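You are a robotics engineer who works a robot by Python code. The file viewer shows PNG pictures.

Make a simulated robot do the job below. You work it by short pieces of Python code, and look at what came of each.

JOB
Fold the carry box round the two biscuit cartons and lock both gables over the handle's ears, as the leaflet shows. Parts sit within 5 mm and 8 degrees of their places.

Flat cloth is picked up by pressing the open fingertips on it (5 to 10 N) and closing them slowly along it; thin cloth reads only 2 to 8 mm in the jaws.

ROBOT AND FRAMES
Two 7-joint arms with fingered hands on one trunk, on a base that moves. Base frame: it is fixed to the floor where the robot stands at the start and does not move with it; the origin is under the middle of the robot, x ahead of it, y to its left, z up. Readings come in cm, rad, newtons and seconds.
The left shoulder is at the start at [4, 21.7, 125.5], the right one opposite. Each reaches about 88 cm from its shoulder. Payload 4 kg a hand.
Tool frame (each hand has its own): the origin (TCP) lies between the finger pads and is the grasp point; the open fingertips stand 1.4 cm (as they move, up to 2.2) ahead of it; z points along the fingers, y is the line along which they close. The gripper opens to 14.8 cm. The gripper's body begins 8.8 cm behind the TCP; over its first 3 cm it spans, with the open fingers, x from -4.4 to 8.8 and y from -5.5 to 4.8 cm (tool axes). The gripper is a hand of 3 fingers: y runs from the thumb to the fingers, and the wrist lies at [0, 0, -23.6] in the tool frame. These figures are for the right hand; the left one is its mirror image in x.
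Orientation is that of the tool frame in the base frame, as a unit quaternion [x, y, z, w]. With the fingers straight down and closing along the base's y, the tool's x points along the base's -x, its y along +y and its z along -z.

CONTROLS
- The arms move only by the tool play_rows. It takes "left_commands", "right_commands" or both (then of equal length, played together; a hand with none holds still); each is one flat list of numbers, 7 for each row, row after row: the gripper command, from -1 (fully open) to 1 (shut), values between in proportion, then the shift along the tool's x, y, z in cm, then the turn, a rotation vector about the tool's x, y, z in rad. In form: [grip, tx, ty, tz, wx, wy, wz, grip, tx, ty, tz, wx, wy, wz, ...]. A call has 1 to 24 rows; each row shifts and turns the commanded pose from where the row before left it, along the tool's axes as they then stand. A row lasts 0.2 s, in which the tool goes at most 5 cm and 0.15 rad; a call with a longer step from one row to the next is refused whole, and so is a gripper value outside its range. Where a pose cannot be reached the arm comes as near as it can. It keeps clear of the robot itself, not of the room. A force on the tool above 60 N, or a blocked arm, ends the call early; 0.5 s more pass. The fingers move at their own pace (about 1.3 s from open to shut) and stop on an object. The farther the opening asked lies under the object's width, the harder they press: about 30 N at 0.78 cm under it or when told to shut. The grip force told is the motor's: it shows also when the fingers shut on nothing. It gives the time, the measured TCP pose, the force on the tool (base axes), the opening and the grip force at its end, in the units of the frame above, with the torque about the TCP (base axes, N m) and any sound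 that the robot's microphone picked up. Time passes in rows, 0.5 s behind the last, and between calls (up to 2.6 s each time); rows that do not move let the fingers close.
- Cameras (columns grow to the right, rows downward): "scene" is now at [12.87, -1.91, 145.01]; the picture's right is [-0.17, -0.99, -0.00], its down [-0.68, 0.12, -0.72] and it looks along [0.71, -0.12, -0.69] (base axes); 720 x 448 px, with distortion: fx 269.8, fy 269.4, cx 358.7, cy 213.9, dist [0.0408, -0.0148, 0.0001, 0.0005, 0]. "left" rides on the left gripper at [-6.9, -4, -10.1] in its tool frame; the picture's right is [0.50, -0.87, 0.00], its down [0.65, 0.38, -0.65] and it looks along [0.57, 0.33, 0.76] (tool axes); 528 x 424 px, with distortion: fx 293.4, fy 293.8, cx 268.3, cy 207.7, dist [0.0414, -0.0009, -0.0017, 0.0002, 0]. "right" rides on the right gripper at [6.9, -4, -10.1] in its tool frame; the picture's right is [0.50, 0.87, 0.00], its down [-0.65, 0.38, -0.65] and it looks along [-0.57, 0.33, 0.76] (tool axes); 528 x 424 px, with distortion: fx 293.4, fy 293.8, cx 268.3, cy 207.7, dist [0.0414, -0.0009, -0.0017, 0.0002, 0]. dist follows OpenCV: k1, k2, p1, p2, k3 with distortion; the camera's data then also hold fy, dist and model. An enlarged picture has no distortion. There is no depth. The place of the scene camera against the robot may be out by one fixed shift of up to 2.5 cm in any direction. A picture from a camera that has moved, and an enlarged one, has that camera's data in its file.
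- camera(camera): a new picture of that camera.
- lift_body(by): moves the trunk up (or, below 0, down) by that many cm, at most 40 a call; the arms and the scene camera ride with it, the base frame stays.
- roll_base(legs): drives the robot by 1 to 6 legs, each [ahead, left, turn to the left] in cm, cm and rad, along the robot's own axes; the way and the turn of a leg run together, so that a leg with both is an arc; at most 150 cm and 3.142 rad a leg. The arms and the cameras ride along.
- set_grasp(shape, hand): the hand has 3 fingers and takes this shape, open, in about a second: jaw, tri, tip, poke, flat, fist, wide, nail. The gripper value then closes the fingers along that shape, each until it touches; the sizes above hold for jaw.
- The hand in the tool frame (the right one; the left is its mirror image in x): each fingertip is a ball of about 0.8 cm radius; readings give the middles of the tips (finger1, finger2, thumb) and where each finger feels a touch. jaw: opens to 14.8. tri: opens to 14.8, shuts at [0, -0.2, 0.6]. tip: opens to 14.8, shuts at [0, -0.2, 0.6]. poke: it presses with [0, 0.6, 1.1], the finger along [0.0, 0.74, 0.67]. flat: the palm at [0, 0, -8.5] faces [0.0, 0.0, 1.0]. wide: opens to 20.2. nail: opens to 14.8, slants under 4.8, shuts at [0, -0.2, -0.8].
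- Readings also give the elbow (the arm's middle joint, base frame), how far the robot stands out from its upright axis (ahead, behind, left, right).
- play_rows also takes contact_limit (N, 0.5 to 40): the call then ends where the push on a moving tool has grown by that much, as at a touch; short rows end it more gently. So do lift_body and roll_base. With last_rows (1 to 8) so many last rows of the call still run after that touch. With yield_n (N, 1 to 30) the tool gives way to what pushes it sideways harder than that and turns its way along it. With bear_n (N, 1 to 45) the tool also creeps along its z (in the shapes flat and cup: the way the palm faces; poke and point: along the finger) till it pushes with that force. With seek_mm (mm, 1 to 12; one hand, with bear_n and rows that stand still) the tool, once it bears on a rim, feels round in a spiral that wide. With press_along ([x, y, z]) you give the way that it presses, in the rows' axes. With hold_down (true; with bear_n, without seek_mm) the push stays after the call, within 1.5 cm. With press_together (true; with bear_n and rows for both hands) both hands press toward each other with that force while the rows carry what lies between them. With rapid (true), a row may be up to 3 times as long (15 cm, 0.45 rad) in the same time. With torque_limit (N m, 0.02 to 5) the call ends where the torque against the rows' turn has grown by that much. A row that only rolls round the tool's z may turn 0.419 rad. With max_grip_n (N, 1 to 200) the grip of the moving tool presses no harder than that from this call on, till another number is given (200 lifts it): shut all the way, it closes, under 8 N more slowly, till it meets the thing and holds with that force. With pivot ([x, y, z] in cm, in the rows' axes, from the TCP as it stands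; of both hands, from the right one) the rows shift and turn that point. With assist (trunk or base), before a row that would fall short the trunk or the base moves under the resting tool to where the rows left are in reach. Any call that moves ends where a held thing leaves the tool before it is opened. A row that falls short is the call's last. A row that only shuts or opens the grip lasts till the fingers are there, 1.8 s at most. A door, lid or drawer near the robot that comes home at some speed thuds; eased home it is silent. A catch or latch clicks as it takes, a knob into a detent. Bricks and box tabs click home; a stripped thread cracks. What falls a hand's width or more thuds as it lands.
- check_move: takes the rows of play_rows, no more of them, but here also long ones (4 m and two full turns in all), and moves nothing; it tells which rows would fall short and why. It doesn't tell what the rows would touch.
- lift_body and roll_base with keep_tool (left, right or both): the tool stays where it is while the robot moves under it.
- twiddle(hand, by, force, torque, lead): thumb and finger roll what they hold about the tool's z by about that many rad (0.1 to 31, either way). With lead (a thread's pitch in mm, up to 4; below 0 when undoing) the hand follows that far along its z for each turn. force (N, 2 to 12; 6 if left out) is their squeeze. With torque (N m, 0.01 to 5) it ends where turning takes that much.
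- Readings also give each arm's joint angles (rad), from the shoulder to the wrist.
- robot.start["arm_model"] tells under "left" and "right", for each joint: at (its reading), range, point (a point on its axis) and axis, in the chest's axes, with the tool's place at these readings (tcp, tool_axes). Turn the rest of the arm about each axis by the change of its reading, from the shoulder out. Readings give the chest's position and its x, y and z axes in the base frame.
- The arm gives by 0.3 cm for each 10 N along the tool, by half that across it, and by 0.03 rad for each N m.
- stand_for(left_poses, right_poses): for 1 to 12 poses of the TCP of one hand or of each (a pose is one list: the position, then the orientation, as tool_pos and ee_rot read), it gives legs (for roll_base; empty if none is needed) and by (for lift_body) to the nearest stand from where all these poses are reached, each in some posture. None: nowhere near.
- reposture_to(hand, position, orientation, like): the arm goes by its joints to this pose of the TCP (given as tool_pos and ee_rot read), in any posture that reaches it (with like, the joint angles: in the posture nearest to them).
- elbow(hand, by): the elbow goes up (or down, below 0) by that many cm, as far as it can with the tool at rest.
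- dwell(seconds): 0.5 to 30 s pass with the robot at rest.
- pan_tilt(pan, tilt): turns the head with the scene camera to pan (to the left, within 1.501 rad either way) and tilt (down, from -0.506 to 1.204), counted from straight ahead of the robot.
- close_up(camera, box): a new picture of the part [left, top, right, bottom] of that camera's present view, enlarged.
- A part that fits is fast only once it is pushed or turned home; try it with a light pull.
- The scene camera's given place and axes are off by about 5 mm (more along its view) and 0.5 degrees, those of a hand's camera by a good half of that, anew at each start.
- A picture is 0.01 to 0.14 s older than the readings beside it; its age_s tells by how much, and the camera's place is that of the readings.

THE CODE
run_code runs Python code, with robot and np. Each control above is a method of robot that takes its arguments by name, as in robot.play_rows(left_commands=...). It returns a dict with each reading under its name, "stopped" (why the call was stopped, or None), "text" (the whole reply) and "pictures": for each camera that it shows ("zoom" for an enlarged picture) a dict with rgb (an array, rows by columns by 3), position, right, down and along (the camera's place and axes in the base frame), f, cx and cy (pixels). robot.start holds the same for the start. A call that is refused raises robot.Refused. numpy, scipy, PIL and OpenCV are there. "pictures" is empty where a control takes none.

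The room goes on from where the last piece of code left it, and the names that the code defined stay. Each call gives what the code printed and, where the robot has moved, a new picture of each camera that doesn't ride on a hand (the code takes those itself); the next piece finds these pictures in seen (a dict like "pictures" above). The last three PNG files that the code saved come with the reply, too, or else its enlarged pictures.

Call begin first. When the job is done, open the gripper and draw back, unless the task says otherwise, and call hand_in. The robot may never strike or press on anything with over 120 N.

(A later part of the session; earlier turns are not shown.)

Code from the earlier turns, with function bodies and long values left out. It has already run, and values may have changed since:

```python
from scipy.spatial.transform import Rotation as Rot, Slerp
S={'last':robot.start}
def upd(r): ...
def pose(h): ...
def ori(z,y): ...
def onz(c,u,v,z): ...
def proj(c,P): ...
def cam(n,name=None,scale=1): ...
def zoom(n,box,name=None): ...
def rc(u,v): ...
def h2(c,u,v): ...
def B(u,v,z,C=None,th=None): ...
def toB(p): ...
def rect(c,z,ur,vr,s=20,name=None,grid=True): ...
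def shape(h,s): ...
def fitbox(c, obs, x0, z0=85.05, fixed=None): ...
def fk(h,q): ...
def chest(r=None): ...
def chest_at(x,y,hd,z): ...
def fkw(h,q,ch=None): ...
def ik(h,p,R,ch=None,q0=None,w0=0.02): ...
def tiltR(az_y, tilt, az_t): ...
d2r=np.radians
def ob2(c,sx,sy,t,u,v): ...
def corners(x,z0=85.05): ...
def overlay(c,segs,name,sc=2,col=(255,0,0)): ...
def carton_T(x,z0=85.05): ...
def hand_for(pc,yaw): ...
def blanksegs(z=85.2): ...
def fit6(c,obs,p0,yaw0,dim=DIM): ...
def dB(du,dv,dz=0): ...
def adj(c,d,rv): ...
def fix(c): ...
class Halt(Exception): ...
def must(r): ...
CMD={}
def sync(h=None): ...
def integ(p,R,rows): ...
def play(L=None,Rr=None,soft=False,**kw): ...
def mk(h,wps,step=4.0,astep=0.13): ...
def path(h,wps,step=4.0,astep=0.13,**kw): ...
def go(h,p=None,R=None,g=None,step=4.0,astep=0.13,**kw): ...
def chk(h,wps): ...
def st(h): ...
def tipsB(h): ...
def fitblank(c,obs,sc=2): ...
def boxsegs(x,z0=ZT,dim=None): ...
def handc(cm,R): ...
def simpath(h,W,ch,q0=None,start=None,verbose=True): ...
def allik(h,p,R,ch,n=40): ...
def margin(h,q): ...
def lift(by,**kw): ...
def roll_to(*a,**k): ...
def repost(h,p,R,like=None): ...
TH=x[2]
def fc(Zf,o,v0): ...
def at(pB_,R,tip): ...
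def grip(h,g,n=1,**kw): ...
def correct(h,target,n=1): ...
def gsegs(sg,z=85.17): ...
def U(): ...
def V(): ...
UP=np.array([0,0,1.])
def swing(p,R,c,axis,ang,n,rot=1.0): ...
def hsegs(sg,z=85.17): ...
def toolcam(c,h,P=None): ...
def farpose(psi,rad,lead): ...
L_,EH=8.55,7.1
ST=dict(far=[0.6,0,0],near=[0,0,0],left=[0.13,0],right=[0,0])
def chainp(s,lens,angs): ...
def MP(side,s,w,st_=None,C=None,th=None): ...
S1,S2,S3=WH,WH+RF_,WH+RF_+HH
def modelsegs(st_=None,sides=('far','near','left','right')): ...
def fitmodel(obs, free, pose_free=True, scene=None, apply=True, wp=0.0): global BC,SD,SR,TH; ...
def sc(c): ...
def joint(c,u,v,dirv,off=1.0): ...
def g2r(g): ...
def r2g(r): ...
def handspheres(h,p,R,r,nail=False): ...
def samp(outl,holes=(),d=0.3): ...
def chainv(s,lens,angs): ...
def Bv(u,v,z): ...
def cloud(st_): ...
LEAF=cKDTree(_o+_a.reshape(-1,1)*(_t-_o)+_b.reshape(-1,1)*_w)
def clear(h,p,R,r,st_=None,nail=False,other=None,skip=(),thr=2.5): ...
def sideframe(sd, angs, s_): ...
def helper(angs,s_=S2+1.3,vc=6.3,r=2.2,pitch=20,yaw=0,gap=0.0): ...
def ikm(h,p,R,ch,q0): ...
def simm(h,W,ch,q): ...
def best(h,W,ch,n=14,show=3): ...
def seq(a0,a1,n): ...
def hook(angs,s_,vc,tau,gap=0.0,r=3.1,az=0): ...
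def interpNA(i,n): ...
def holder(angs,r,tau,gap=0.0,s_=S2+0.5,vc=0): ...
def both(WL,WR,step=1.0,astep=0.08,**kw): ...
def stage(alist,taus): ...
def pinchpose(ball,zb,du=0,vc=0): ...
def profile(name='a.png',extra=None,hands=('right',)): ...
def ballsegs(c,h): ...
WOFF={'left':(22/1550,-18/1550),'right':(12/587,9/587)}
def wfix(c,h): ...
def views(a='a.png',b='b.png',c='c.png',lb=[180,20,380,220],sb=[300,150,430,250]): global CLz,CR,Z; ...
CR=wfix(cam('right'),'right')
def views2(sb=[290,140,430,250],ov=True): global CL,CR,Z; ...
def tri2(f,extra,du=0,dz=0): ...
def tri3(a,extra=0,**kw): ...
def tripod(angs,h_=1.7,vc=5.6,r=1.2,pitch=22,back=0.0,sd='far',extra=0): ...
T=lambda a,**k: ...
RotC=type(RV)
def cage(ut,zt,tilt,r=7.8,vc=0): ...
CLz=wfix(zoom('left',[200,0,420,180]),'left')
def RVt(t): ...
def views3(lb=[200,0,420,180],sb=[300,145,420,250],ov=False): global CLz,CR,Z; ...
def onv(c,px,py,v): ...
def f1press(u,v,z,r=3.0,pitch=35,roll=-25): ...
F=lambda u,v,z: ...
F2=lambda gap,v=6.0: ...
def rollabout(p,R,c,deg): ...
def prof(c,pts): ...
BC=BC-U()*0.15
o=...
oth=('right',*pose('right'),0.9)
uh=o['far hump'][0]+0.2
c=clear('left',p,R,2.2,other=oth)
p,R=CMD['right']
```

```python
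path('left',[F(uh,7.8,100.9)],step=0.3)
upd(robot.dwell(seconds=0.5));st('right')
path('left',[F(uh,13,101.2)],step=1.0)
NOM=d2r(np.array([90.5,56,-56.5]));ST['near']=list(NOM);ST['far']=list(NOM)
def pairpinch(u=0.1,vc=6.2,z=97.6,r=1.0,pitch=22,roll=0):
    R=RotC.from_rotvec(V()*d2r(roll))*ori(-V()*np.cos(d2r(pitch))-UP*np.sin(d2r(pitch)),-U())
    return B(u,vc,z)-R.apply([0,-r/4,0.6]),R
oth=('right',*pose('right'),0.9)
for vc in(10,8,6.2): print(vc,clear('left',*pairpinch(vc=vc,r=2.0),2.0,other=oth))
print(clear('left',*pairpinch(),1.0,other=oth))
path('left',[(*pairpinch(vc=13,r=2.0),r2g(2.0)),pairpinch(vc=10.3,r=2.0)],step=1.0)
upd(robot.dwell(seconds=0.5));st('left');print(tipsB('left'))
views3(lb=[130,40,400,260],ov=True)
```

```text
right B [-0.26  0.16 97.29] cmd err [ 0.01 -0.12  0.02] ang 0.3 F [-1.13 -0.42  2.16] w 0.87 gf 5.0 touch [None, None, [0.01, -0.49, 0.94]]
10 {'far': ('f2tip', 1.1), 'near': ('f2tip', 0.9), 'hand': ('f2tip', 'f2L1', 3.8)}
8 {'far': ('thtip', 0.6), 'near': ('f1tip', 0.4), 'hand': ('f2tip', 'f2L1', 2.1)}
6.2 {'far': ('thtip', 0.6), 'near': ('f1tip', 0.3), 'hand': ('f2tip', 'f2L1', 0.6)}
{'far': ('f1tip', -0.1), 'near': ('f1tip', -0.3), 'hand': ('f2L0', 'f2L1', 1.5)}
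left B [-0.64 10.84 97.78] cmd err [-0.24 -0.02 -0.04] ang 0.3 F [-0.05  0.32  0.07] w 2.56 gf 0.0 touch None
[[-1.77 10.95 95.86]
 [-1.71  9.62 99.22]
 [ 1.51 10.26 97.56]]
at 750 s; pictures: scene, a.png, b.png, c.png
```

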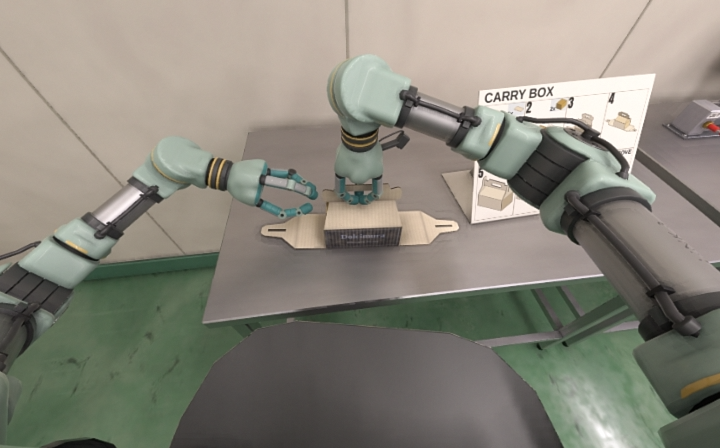

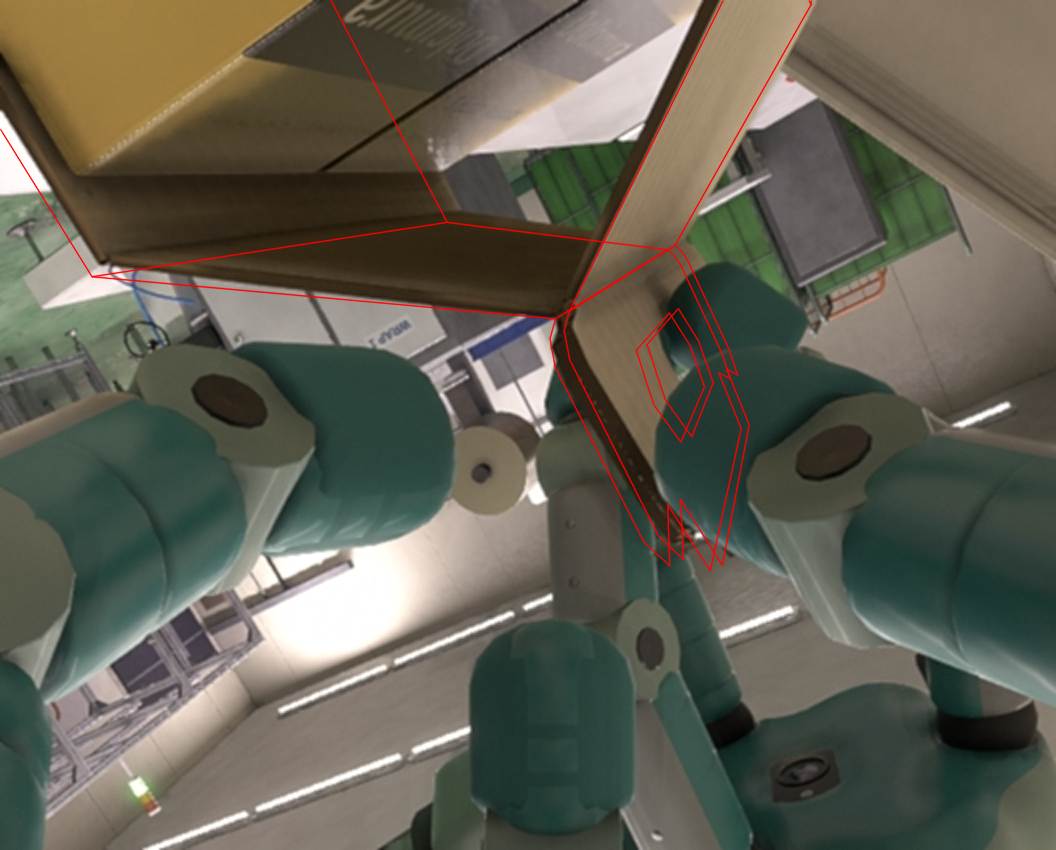

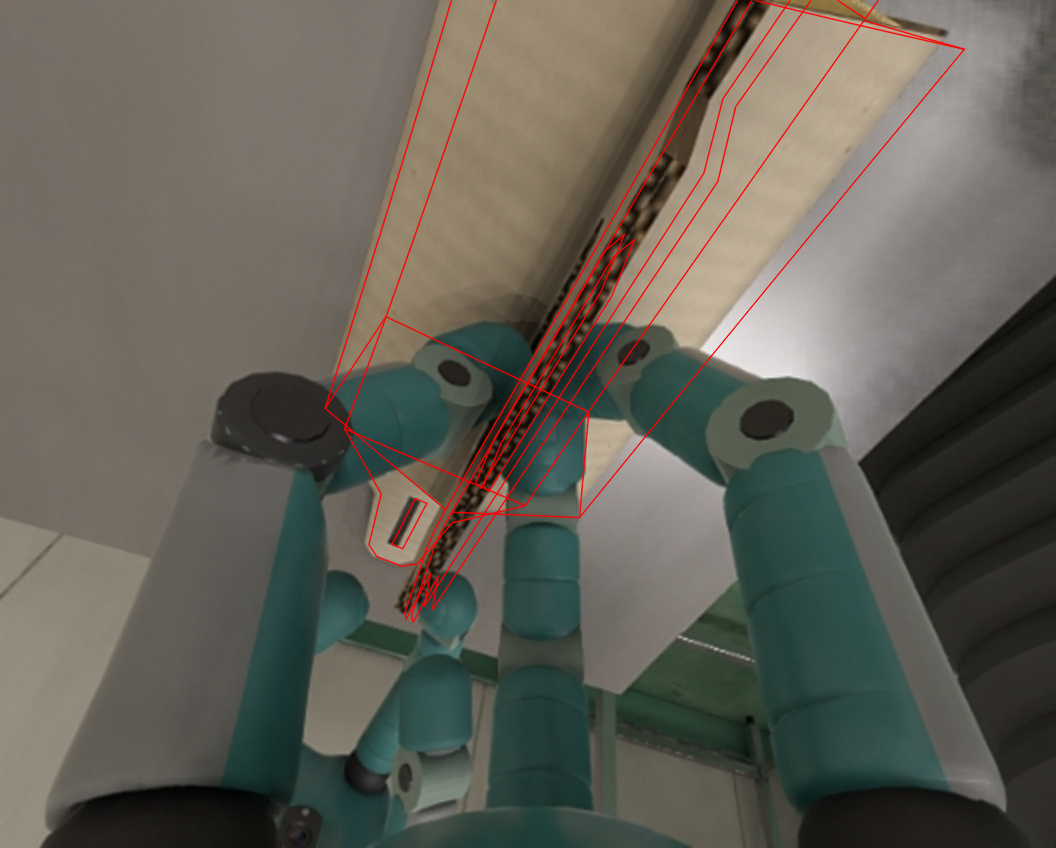

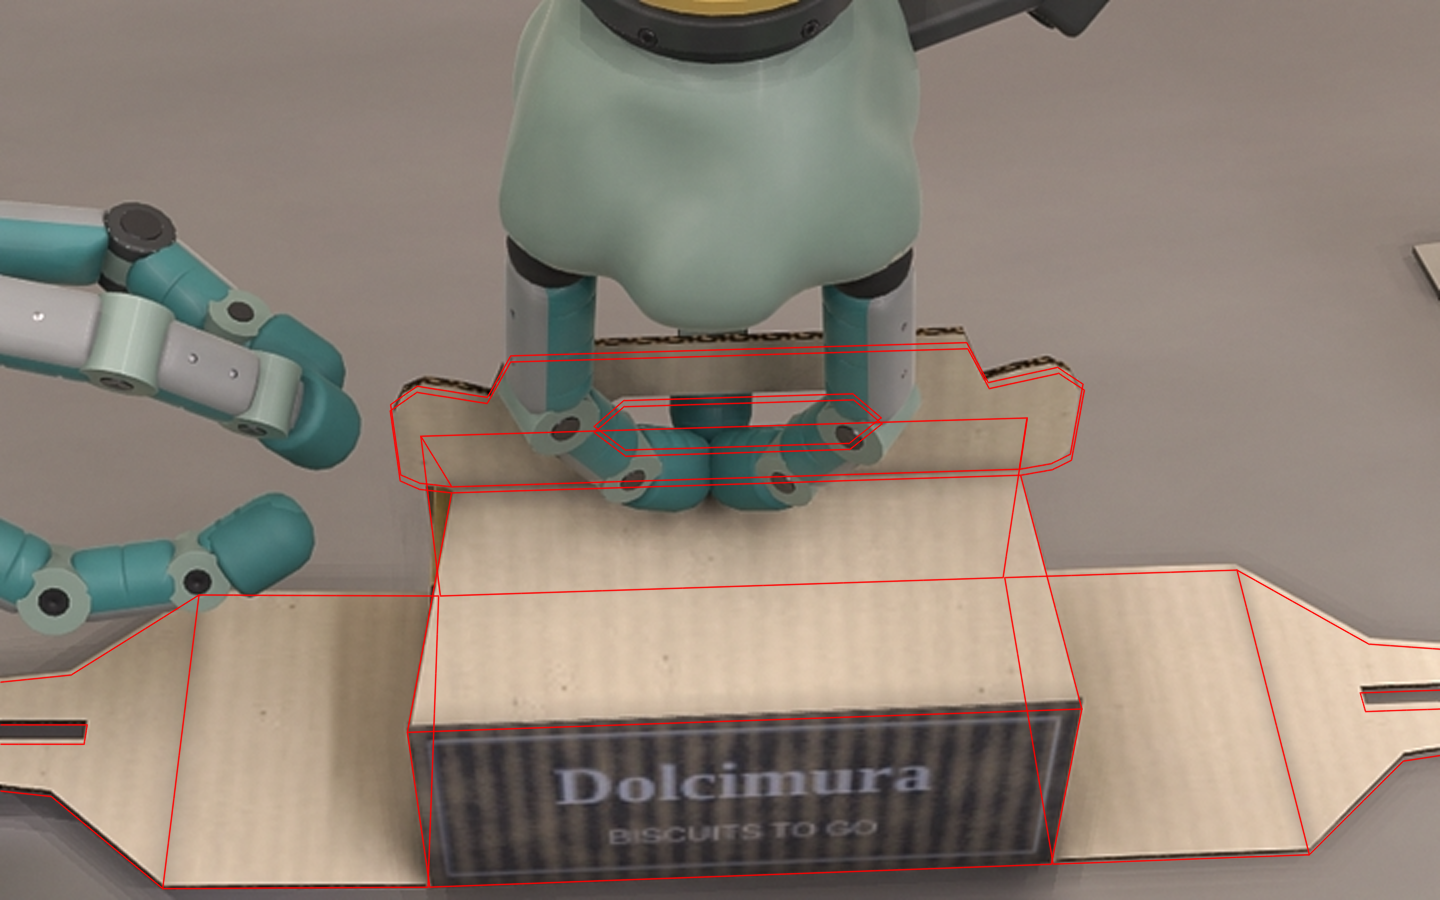

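```python
path('left',[pairpinch(u=0.45,vc=7.0,z=97.55,r=2.0)],step=0.5,contact_limit=3)
path('left',[(*pairpinch(u=0.3,vc=7.0,z=97.55,r=1.0),0.78)],max_grip_n=16)
grip('left',1.0,1,max_grip_n=16)
upd(robot.dwell(seconds=1.0));st('left');print(tipsB('left'));st('right')
assert S['last']['left_grip_width']>0.3 and S['last']['left_grip_force']>10
p,R=CMD['right']
path('right',[(p+dB(-0.2,-0.3,0),R,r2g(1.6)),(p+dB(-0.25,-1.0,0.1),R,r2g(2.0))],step=0.3);grip('right',r2g(2.0),2)
upd(robot.dwell(seconds=0.6));st('left');st('right');print(tipsB('right'))
views3(lb=[130,40,400,260],ov=False)
```

```text
left B [-0.22  7.6  97.61] cmd err [-0.27  0.04 -0.16] ang 0.5 F [-0.41  0.48  0.16] w 1.46 gf 16.1 touch [[-0.38, 0.1, 0.19], [0.31, 0.03, 0.16], [0.05, -0.48, 0.36]]
[[-0.76  7.62 97.03]
 [-0.56  7.21 98.12]
 [ 0.81  7.23 97.5 ]]
right B [-0.16  0.23 97.32] cmd err [ 0.1  -0.06  0.05] ang 0.3 F [0.46 0.07 2.28] w 0.85 gf 4.3 touch [None, None, [0.04, -0.58, 0.89]]
left B [-0.22  7.59 97.63] cmd err [-0.27  0.03 -0.14] ang 0.5 F [-0.47  0.45  2.23] w 1.45 gf 16.5 touch [[-0.46, -0.09, 0.28], [0.45, -0.06, 0.24], [-0.03, -0.6, 0.29]]
right B [-0.44 -0.54 97.18] cmd err [ 0.07  0.17 -0.19] ang 0.3 F [-0.26  0.12  0.27] w 2.65 gf 0.1 touch None
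[[-1.59 -2.27 96.49]
 [-1.41  1.33 96.53]
 [ 1.69 -0.68 96.83]]
at 757 s; pictures: scene, a.png, b.png, c.png
```

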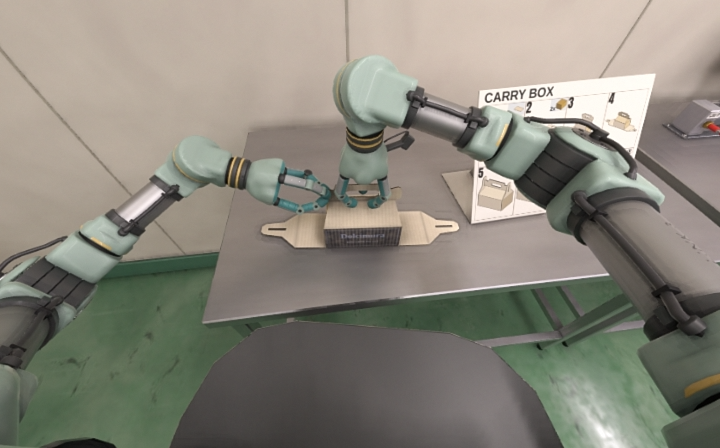

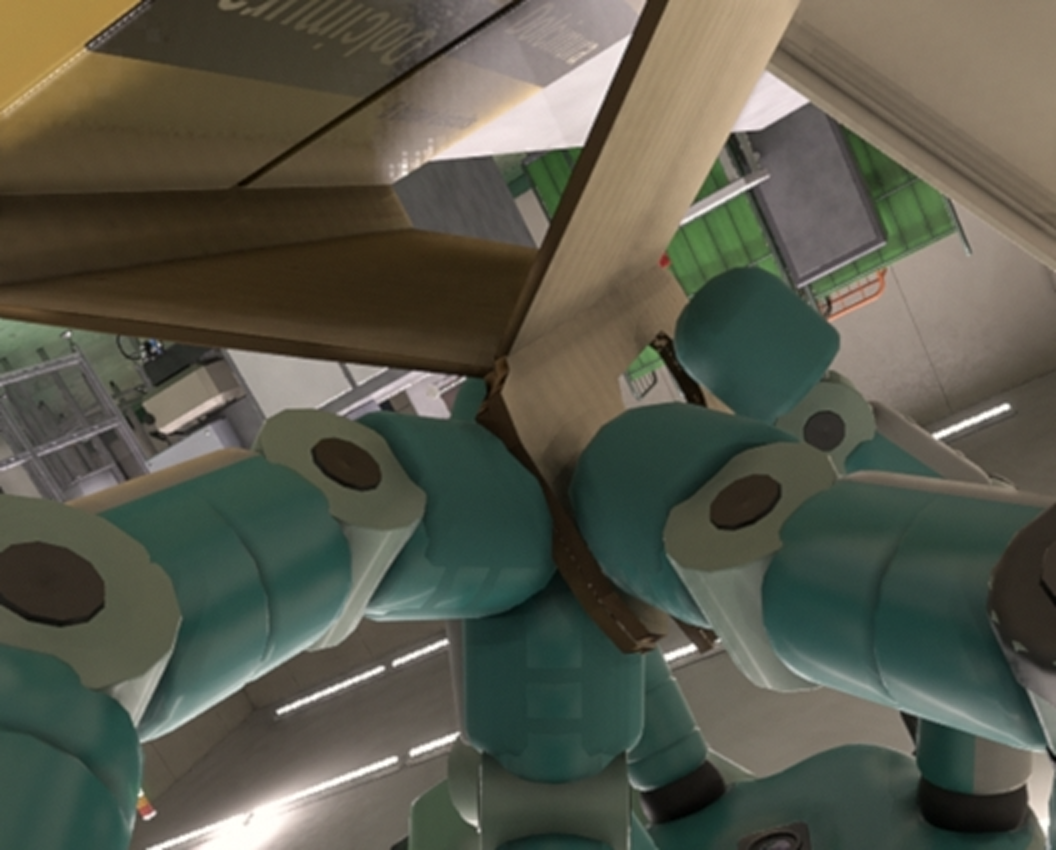

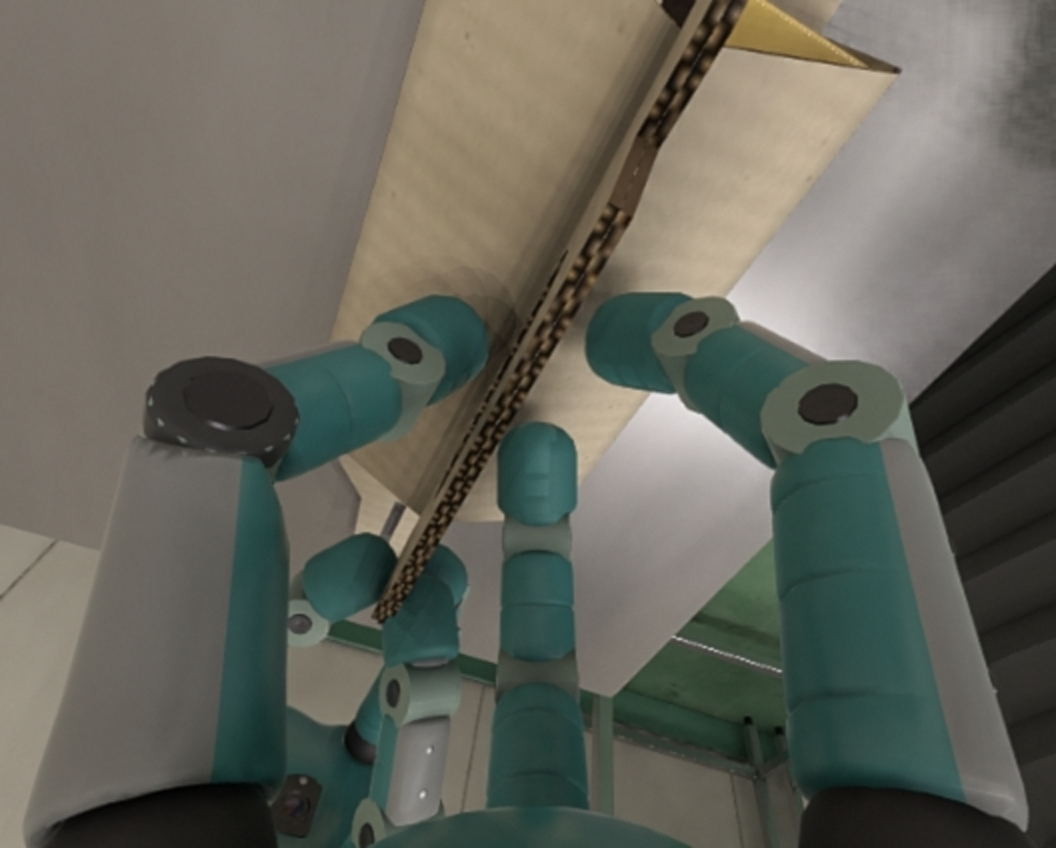

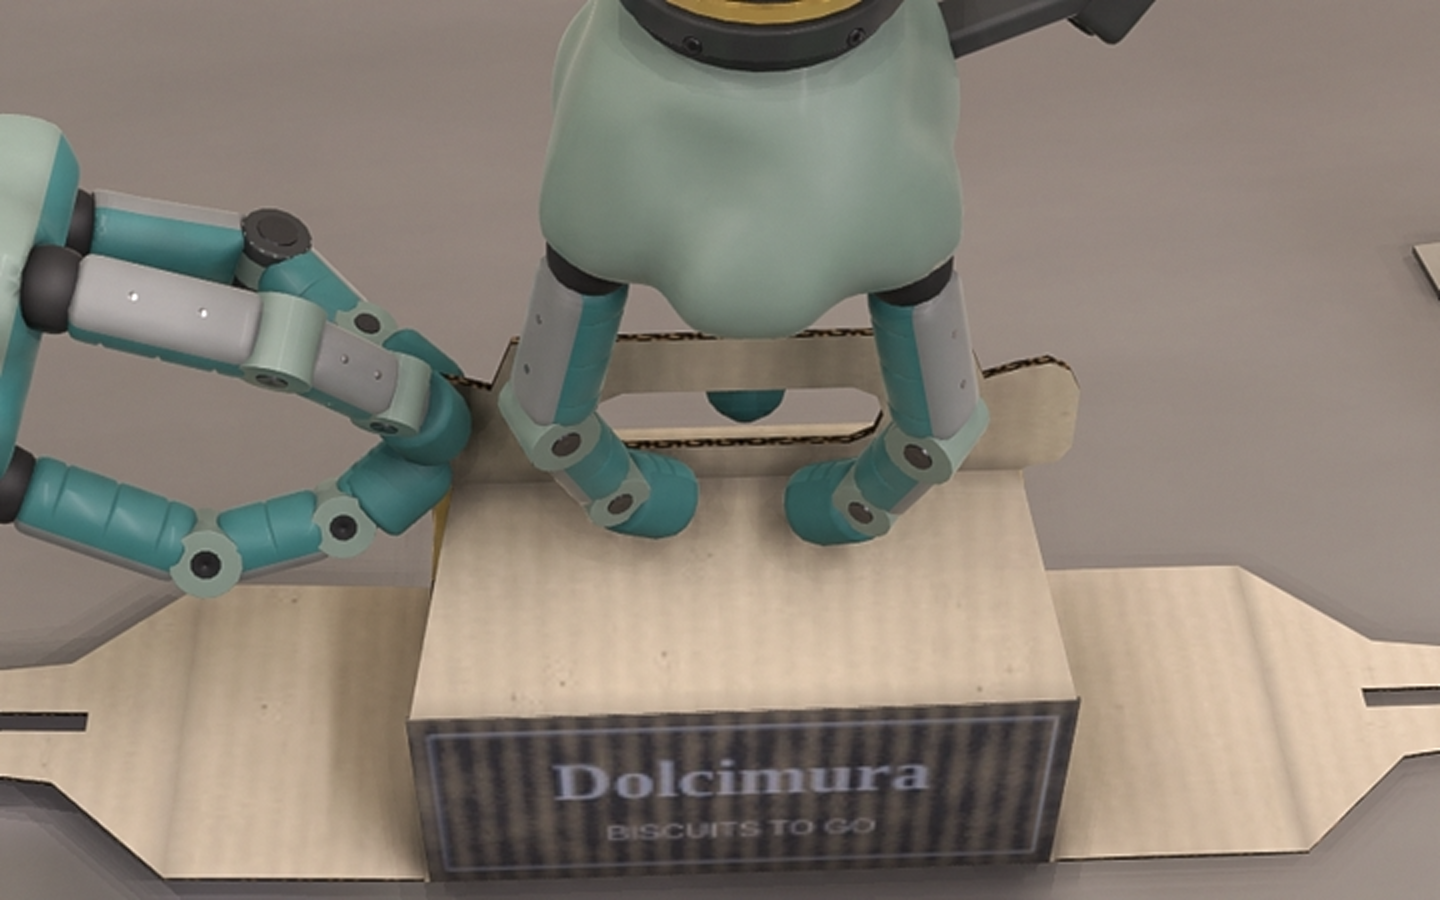

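```python
p,R=CMD['right']
path('right',[(p+dB(0.1,-1.0,2.5),R),(p+dB(0.1,-2.5,8),R)],step=0.8,contact_limit=3)
BC=BC+U()*0.15
def Rg(lean,sg=-1):
    # fingers toward the box, hand leaning outward by lean (deg); sg=-1 right end, +1 left end
    out=V()*sg;l=d2r(lean)
    return ori(-UP*np.cos(l)-out*np.sin(l),-out*np.cos(l)+UP*np.sin(l))
othL=('left',*pose('left'),0.9)
pN=B(0,-21.9,86.6);RN=Rg(0)
print('pinch',clear('right',pN,RN,3.1,nail=True,thr=5))
hinge=B(0,-L_,85.15)
def sw(p,R,deg,sg=-1):
    Q=RotC.from_rotvec(U()*d2r(deg)*sg);h=B(0,sg*L_,85.15);return h+Q.apply(p-h),Q*R
for a in(20,30,40,45):
    st_=dict(ST);st_['right']=[d2r(a),0];p,R=sw(B(0,-21.9,85.9),RN,a);print(a,toB(p),clear('right',p,R,2.0,st_,nail=True,other=othL,thr=3))
print(chk('right',[(B(-2,-14,106),RN),(B(0,-21.9,96),RN),(pN,RN),sw(B(0,-21.9,85.9),RN,40)]))
print(S['last']['right_joint angles'],[j['range'] for j in robot.start['arm_model']['right']['joints']] if 'joints' in robot.start['arm_model']['right'] else robot.start['arm_model']['right'].keys())
```

```text
pinch {'right': ('f2tip', 1.5), 'leaf': ('thL0', 2.2), 'table': ('f1tip', 1.6)}
20 [ -0.   -20.84  90.42] {'right': ('thtip', 0.7)}
30 [ -0.   -19.74  92.47] {'right': ('thtip', 0.7)}
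40 [ -0.   -18.29  94.31] {'far': ('body', 1.6), 'near': ('body', 1.6), 'right': ('thtip', 0.7)}
45 [  0.   -17.46  95.12] {'far': ('body', 1.0), 'near': ('body', 1.0), 'right': ('thtip', 0.7)}
every row is in reach
True
[1.555, 0.202, -1.304, 1.599, 2.264, -2.258, -0.998] dict_keys(['at', 'range', 'point', 'axis', 'slides', 'tcp', 'tool_axes'])
at 761 s; pictures: scene
```

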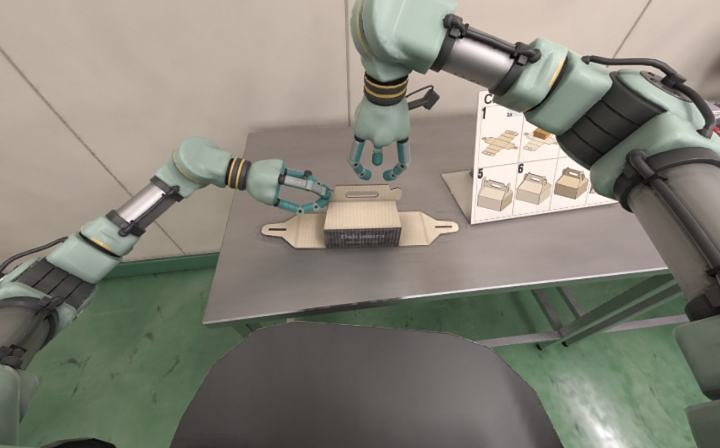

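```python
print(robot.start['arm_model']['right']['range'])
Lb=np.array([toB(x) for x in LEAF.data]);print(Lb.min(0),Lb.max(0),Lb[np.argmin(Lb[:,0])])
print(toB(np.array(S['last']['right_elbow'])))
```

```text
[[-1.15192, 2.96706], [-0.40143, 2.56563], [-2.56563, 2.56563], [0.03491, 2.51327], [-2.86234, 2.86234], [-2.86234, 2.86234], [-3.00197, 3.00197]]
[  1.38 -69.28  85.1 ] [ 24.   -25.48 111.34] [  1.38 -27.99  85.1 ]
[-13.89 -28.59 121.95]
at 761 s; pictures: none, as the robot has not moved
```

```python
def armsim(h,W,q=None,verbose=True):
    ch=chest();q=np.array(S['last'][h+'_joint angles'] if q is None else q);p0,R0=CMD[h]
    for w in W:
        p,R=w[:2]
        n=max(1,int(np.ceil(max(np.linalg.norm(p-p0)/4,(R0.inv()*R).magnitude()/0.2))));rv=(R0.inv()*R).as_rotvec();em=0;dm=99
        for i in range(1,n+1):
            q,e=ik(h,p0+(p-p0)*i/n,R0*Rot.from_rotvec(rv*i/n),ch,q);em=max(em,e)
            P=fkw(h,q,ch)[2];L=np.linspace(P[3],P[5],10);dm=min(dm,(LEAF.query(L)[0]-np.linspace(8.5,6,10)).min())
        p0,R0=p,R
        if verbose: print(q,round(em,1),'elb',toB(P[3]),'wr',toB(P[5]),'leaf',round(dm,1))
def gframe(sd,angs,s_):
    st_=dict(ST);st_[sd]=angs;p=MP(sd,s_,0,st_);t=(MP(sd,s_+.01,0,st_)-p)/.01
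    n=np.cross(t,U()) if sd=='left' else np.cross(U(),t)
    return p,n,t
print([toB(B(0,0,0)+gframe(sd,[0,0],5)[1]) for sd in('left','right')])
def thook(angs,s_=EH+7.4,lean=40,gap=0.0,r=3.1,sd='right',nail=True,u=0):
    p,n,t=gframe(sd,angs,s_);R=Rg(lean,-1 if sd=='right' else 1)
    return p+U()*u+n*(0.9+gap)-R.apply([0,-r,-0.8 if nail else 0.6]),R
def push2(angs,s_=EH+2.3,lean=50,gap=0.0,r=2.3,sd='right',u=0):
    p,n,t=gframe(sd,angs,s_);R=Rg(lean,-1 if sd=='right' else 1)
    return p+U()*u+n*(0.9+gap)-R.apply([0,r/2,0.6]),R
W=[(B(-2,-14,106),RN),(B(0,-21.9,96),RN),(B(0,-21.9,85),RN),sw(B(0,-21.9,85),RN,40)]+[thook([d2r(a),0]) for a in(14,45,85)]+[push2([d2r(60),0]),push2([d2r(90),d2r(22)])]
armsim('right',W)
for a in(14,30,45,65,85):
    st_=dict(ST);st_['right']=[d2r(a),0];print(a,clear('right',*thook([d2r(a),0]),3.1,st_,nail=True,other=othL,thr=4,skip=[('right','thtip')]))
for a in([60,0],[90,0],[90,22]):
    st_=dict(ST);st_['right']=list(d2r(np.array(a)));print(a,clear('right',*push2(st_['right']),2.3,st_,other=othL,thr=4,skip=[('right','f1tip'),('right','f2tip')]))
```

```text
[array([ 0.,  0., -1.]), array([ 0.,  0., -1.])]
[ 1.77  0.47 -1.62  1.64  2.39 -1.95  0.14] 0.0 elb [-17.89 -36.96 128.23] wr [ -2.01 -14.01 129.56] leaf 23.1
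[ 1.54  0.61 -1.58  1.59  2.14 -1.87 -0.09] 0.0 elb [-19.97 -41.45 120.47] wr [ -0.01 -21.91 119.56] leaf 13.7
[ 1.31  0.58 -1.57  1.51  1.88 -1.7  -0.21] 0.0 elb [-20.36 -40.44 113.39] wr [ -0.01 -21.91 108.56] leaf 8.3
[ 1.66  0.12 -2.06  1.41  2.24 -2.19  0.37] 0.0 elb [-13.46 -25.25 123.38] wr [ -0.    -3.74 111.67] leaf 11.2
[ 1.1   0.75 -1.22  1.37  2.31 -1.46 -0.8 ] 0.0 elb [-25.95 -45.23 109.49] wr [ -0.01 -35.1  107.21] leaf 7.8
[ 1.23  0.74 -1.24  1.5   2.34 -1.49 -0.6 ] 0.0 elb [-24.46 -45.18 112.91] wr [ -0.01 -31.71 114.19] leaf 9.5
[ 1.34  0.61 -1.28  1.58  2.27 -1.43 -0.38] 0.0 elb [-20.63 -41.46 115.21] wr [ -0.01 -22.98 118.94] leaf 11.6
[ 1.06  0.71 -1.15  1.4   2.4  -1.41 -0.82] 0.0 elb [-25.65 -44.37 108.37] wr [ -0.01 -33.29 107.48] leaf 7.7
[ 1.1   0.65 -1.18  1.49  2.31 -1.33 -0.69] 0.0 elb [-23.73 -42.53 108.74] wr [ -0.01 -27.78 109.36] leaf 7.9
14 {'right': ('thL0', 0.2), 'leaf': ('thL1', 2.0), 'table': ('thL0', 1.6)}
30 {'right': ('thL0', 0.4)}
45 {'right': ('thL0', 0.5)}
65 {'right': ('thL0', 0.7)}
85 {'far': ('thtip', 1.6), 'near': ('thtip', 1.6), 'right': ('thL0', 0.7)}
[60, 0] {'right': ('f2L0', 0.0)}
[90, 0] {'far': ('f2tip', 0.9), 'near': ('f1tip', 0.9), 'right': ('f1L0', 0.5), 'carton': ('thtip', 2.8)}
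[90, 22] {'far': ('f2tip', 0.1), 'near': ('f1tip', 0.1), 'right': ('f2L0', 0.7), 'carton': ('thtip', 2.0)}
at 761 s; pictures: none, as the robot has not moved
```

```python
path('right',[(B(-2,-14,106),RN),(B(-1,-20.5,101),RN)],step=2.5)
shape('right','nail')
path('right',[(B(0,-21.9,99),RN,0.36)]);grip('right',0.36,2,max_grip_n=6)
path('right',[(B(0,-21.9,90),RN)],step=2.0,contact_limit=4)
upd(robot.dwell(seconds=0.5));st('right');print(tipsB('right'));st('left')
views2(sb=[380,170,500,265])
```

```text
right B [  0.06 -21.87  90.03] cmd err [0.06 0.03 0.03] ang 0.2 F [-0.4   0.09 -0.14] w 4.76 gf 0.1 touch None
[[ -2.6  -20.45  90.84]
 [  2.7  -20.26  90.85]
 [  0.09 -24.99  90.82]]
left B [-0.35  7.56 97.66] cmd err [-0.25  0.   -0.11] ang 0.4 F [-0.1   0.36  2.67] w 1.44 gf 15.8 touch [[-0.51, -0.16, 0.26], [0.52, -0.24, 0.35], [-0.07, -0.6, 0.32]]
at 773 s; pictures: scene, a.png, b.png, c.png
```

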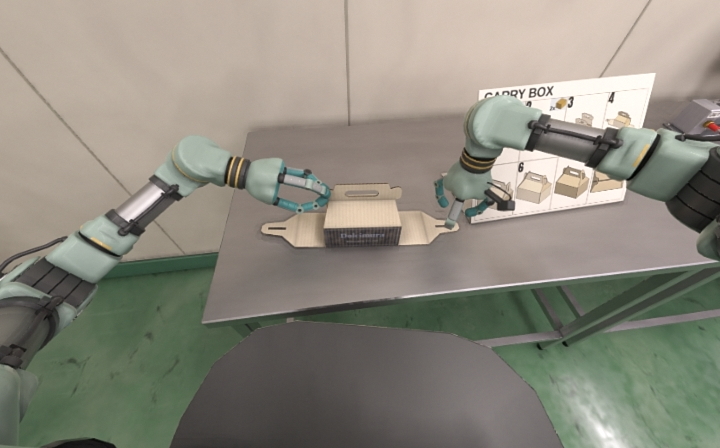

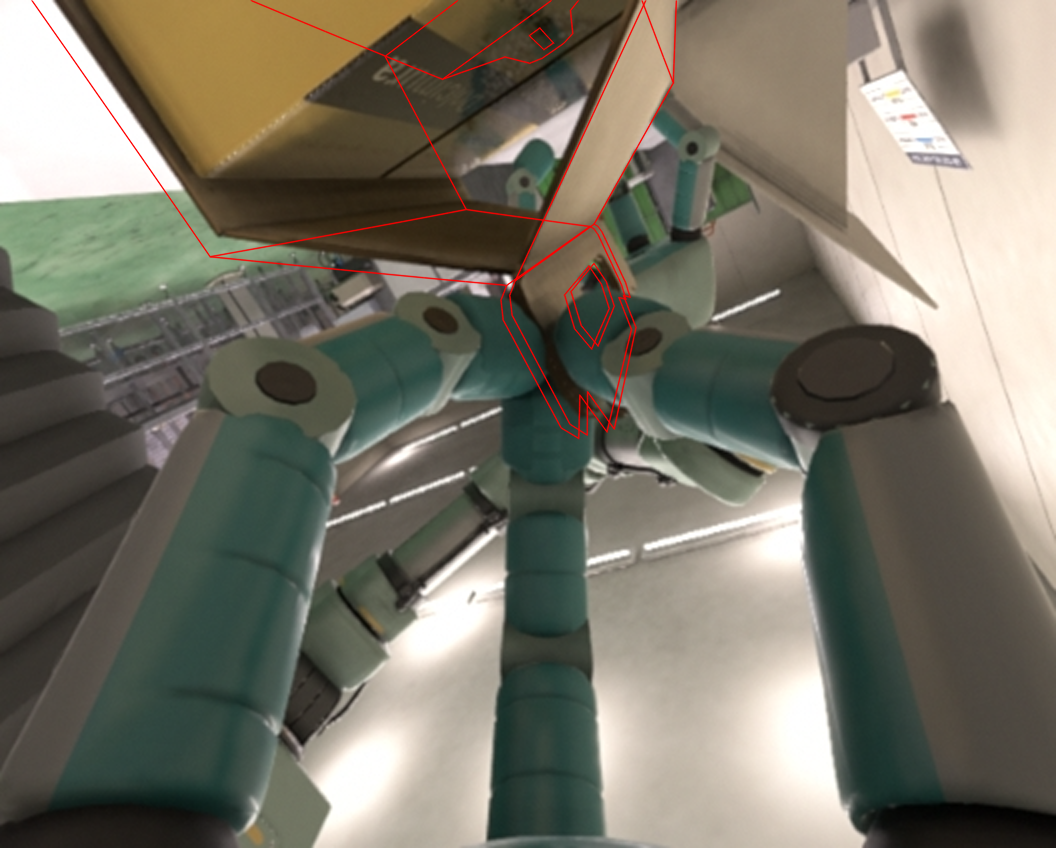

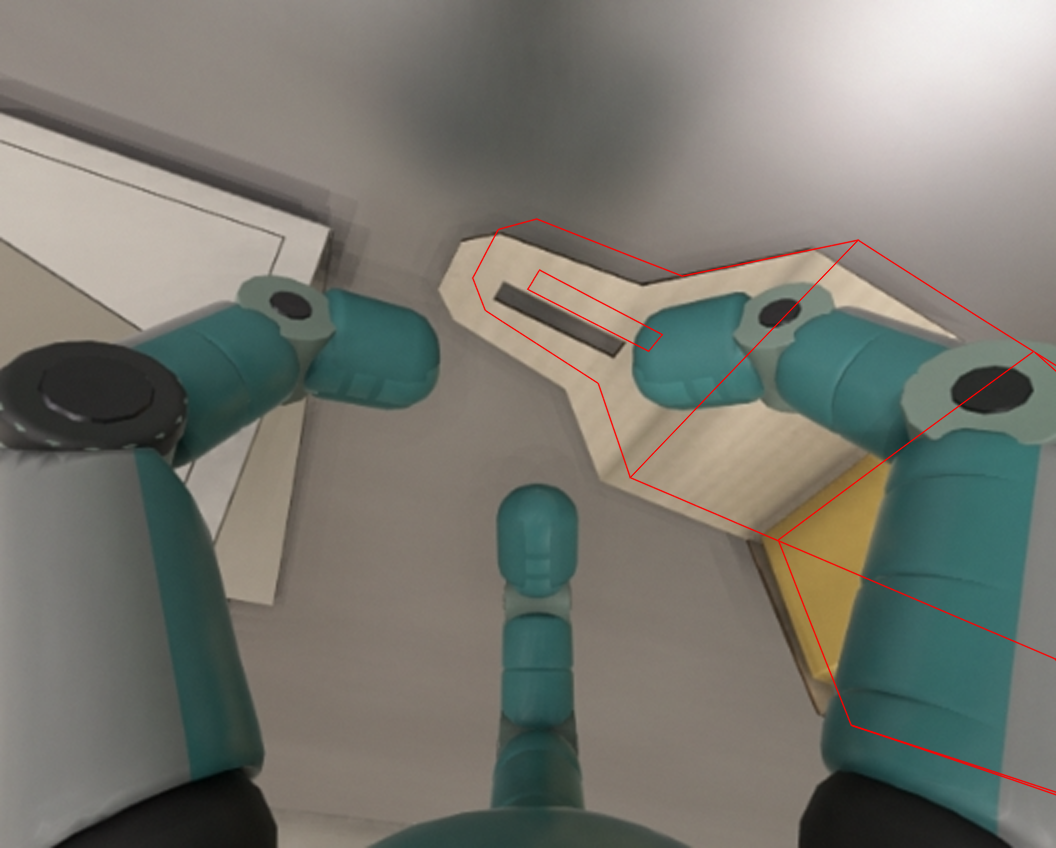

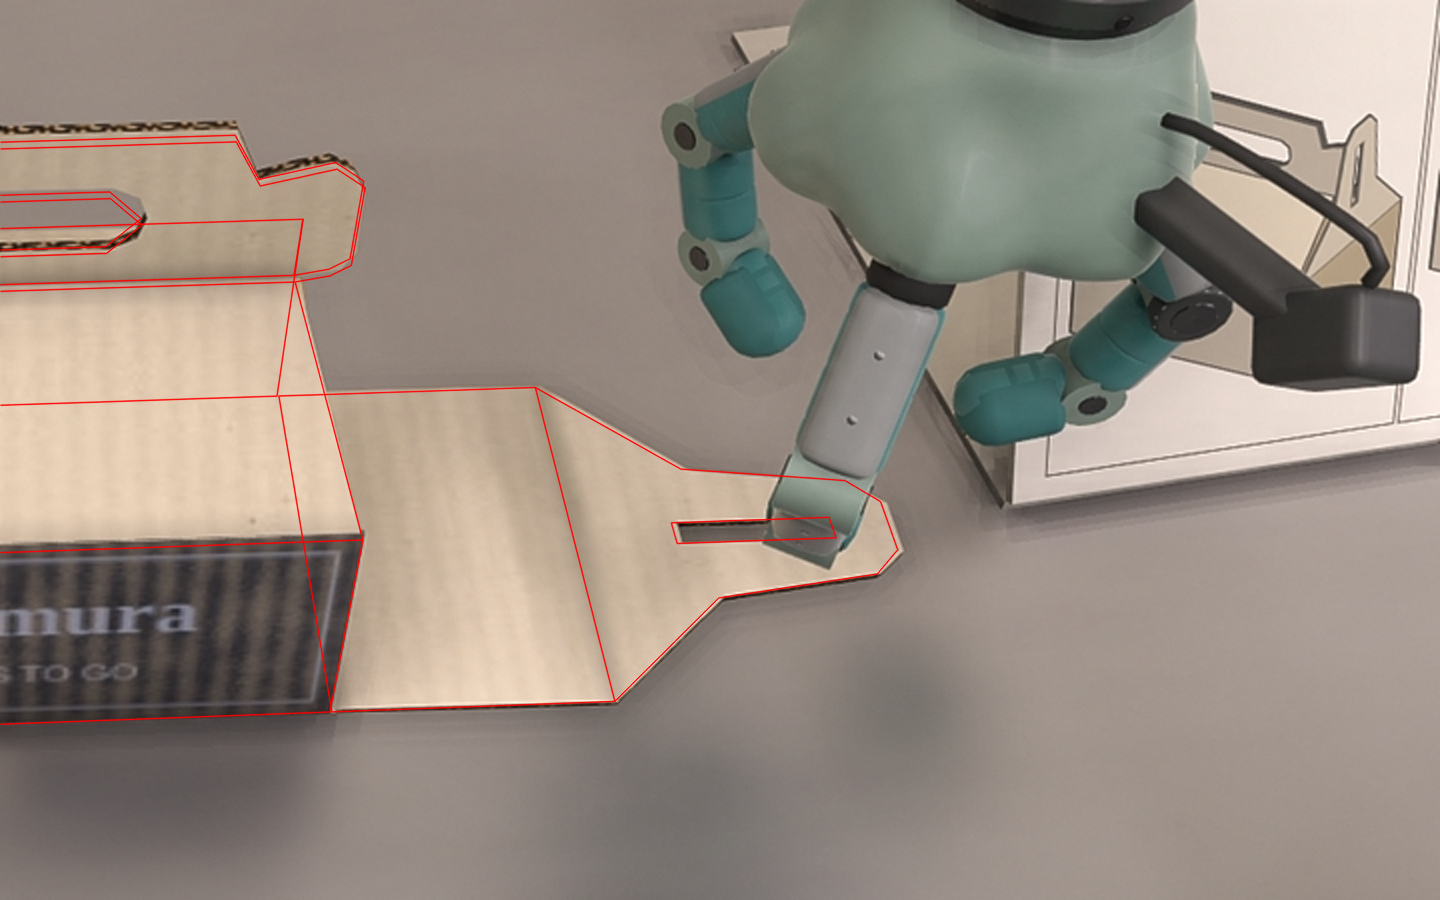

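```python
def onzB(c,px,py,z):
    _,x,y=h2(c,px,py);return toB(onz(c,x,y,z))[:2]
raw=cam('right')
for n_,px,py,z in[('slot out near',506,282,85.25),('slot out far',495,299,85.25),('slot in near',626,343,85.25),('slot in far',615,358,85.25),('tip near',461,242,85.25),('tip far',438,290,85.25),('crease near',815,249,85.25),('crease far',601,480,85.25),('neck near',645,285,85.25),('neck far',565,387,85.25),('leaf corner',332,228,85.0),('leaf foot',273,604,85.1),('hinge far',748,540,85.2)]:
    print(n_,onzB(CR,px,py,z),onzB(raw,px,py,z))
# check of the camera against the hand's own fingertips
p,R=pose('right');print([ (proj(CR,p+R.apply(t))[0]*2).round() for t in S['last']['right_fingertips']],WOFF)
```

```text
slot out near [  0.4  -23.18] [  0.5  -22.75]
slot out far [  1.03 -23.21] [  1.13 -22.77]
slot in near [  0.4  -19.12] [  0.48 -18.62]
slot in far [  1.01 -19.1 ] [  1.1  -18.59]
tip near [ -0.04 -24.76] [  0.06 -24.34]
tip far [  1.58 -24.74] [  1.69 -24.31]
crease near [ -4.46 -16.48] [ -4.48 -15.99]
crease far [  5.73 -16.54] [  5.92 -15.87]
neck near [ -1.44 -19.76] [ -1.38 -19.3 ]
neck far [  2.73 -19.86] [  2.85 -19.34]
leaf corner [  1.45 -27.89] [  1.56 -27.46]
leaf foot [ 20.33 -25.04] [ 20.72 -24.34]
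hinge far [ 5.7  -9.58] [ 5.92 -8.62]
[array([686., 358.]), array([555., 517.]), array([413., 361.])] {'left': (0.014193548387096775, -0.011612903225806452), 'right': (0.020442930153321975, 0.015332197614991482)}
at 773 s; pictures: none, as the robot has not moved
```

```python
BC=BC+U()*0.33-V()*0.72;TH=TH+d2r(1.0)
RN=Rg(0)
print(onzB(CR,500,290,85.25),onzB(CR,620,350,85.25),clear('right',B(0,-21.9,85),RN,3.1,nail=True,thr=5))
path('right',[(B(0,-21.85,86.3),RN)],step=1.0,contact_limit=4)
r=path('right',[(B(0,-21.85,85.2),RN)],step=0.2,contact_limit=2.5,soft=True)
upd(robot.dwell(seconds=0.5));st('right');print(tipsB('right'))
views2(sb=[380,170,500,265])
```

```text
[ -0.02 -22.5 ] [  0.04 -18.42] {'right': ('f1tip', 0.1), 'leaf': ('thL0', 0.6), 'table': ('f1tip', -0.0)}
right B [ -0.02 -21.85  85.27] cmd err [-0.02  0.    0.07] ang 0.4 F [-1.    0.56  0.95] w 4.76 gf 0.1 touch [None, None, [-0.69, -5.03, -1.04]]
[[ -2.68 -20.42  86.09]
 [  2.62 -20.23  86.07]
 [ -0.02 -25.08  86.13]]
at 777 s; pictures: scene, a.png, b.png, c.png
```

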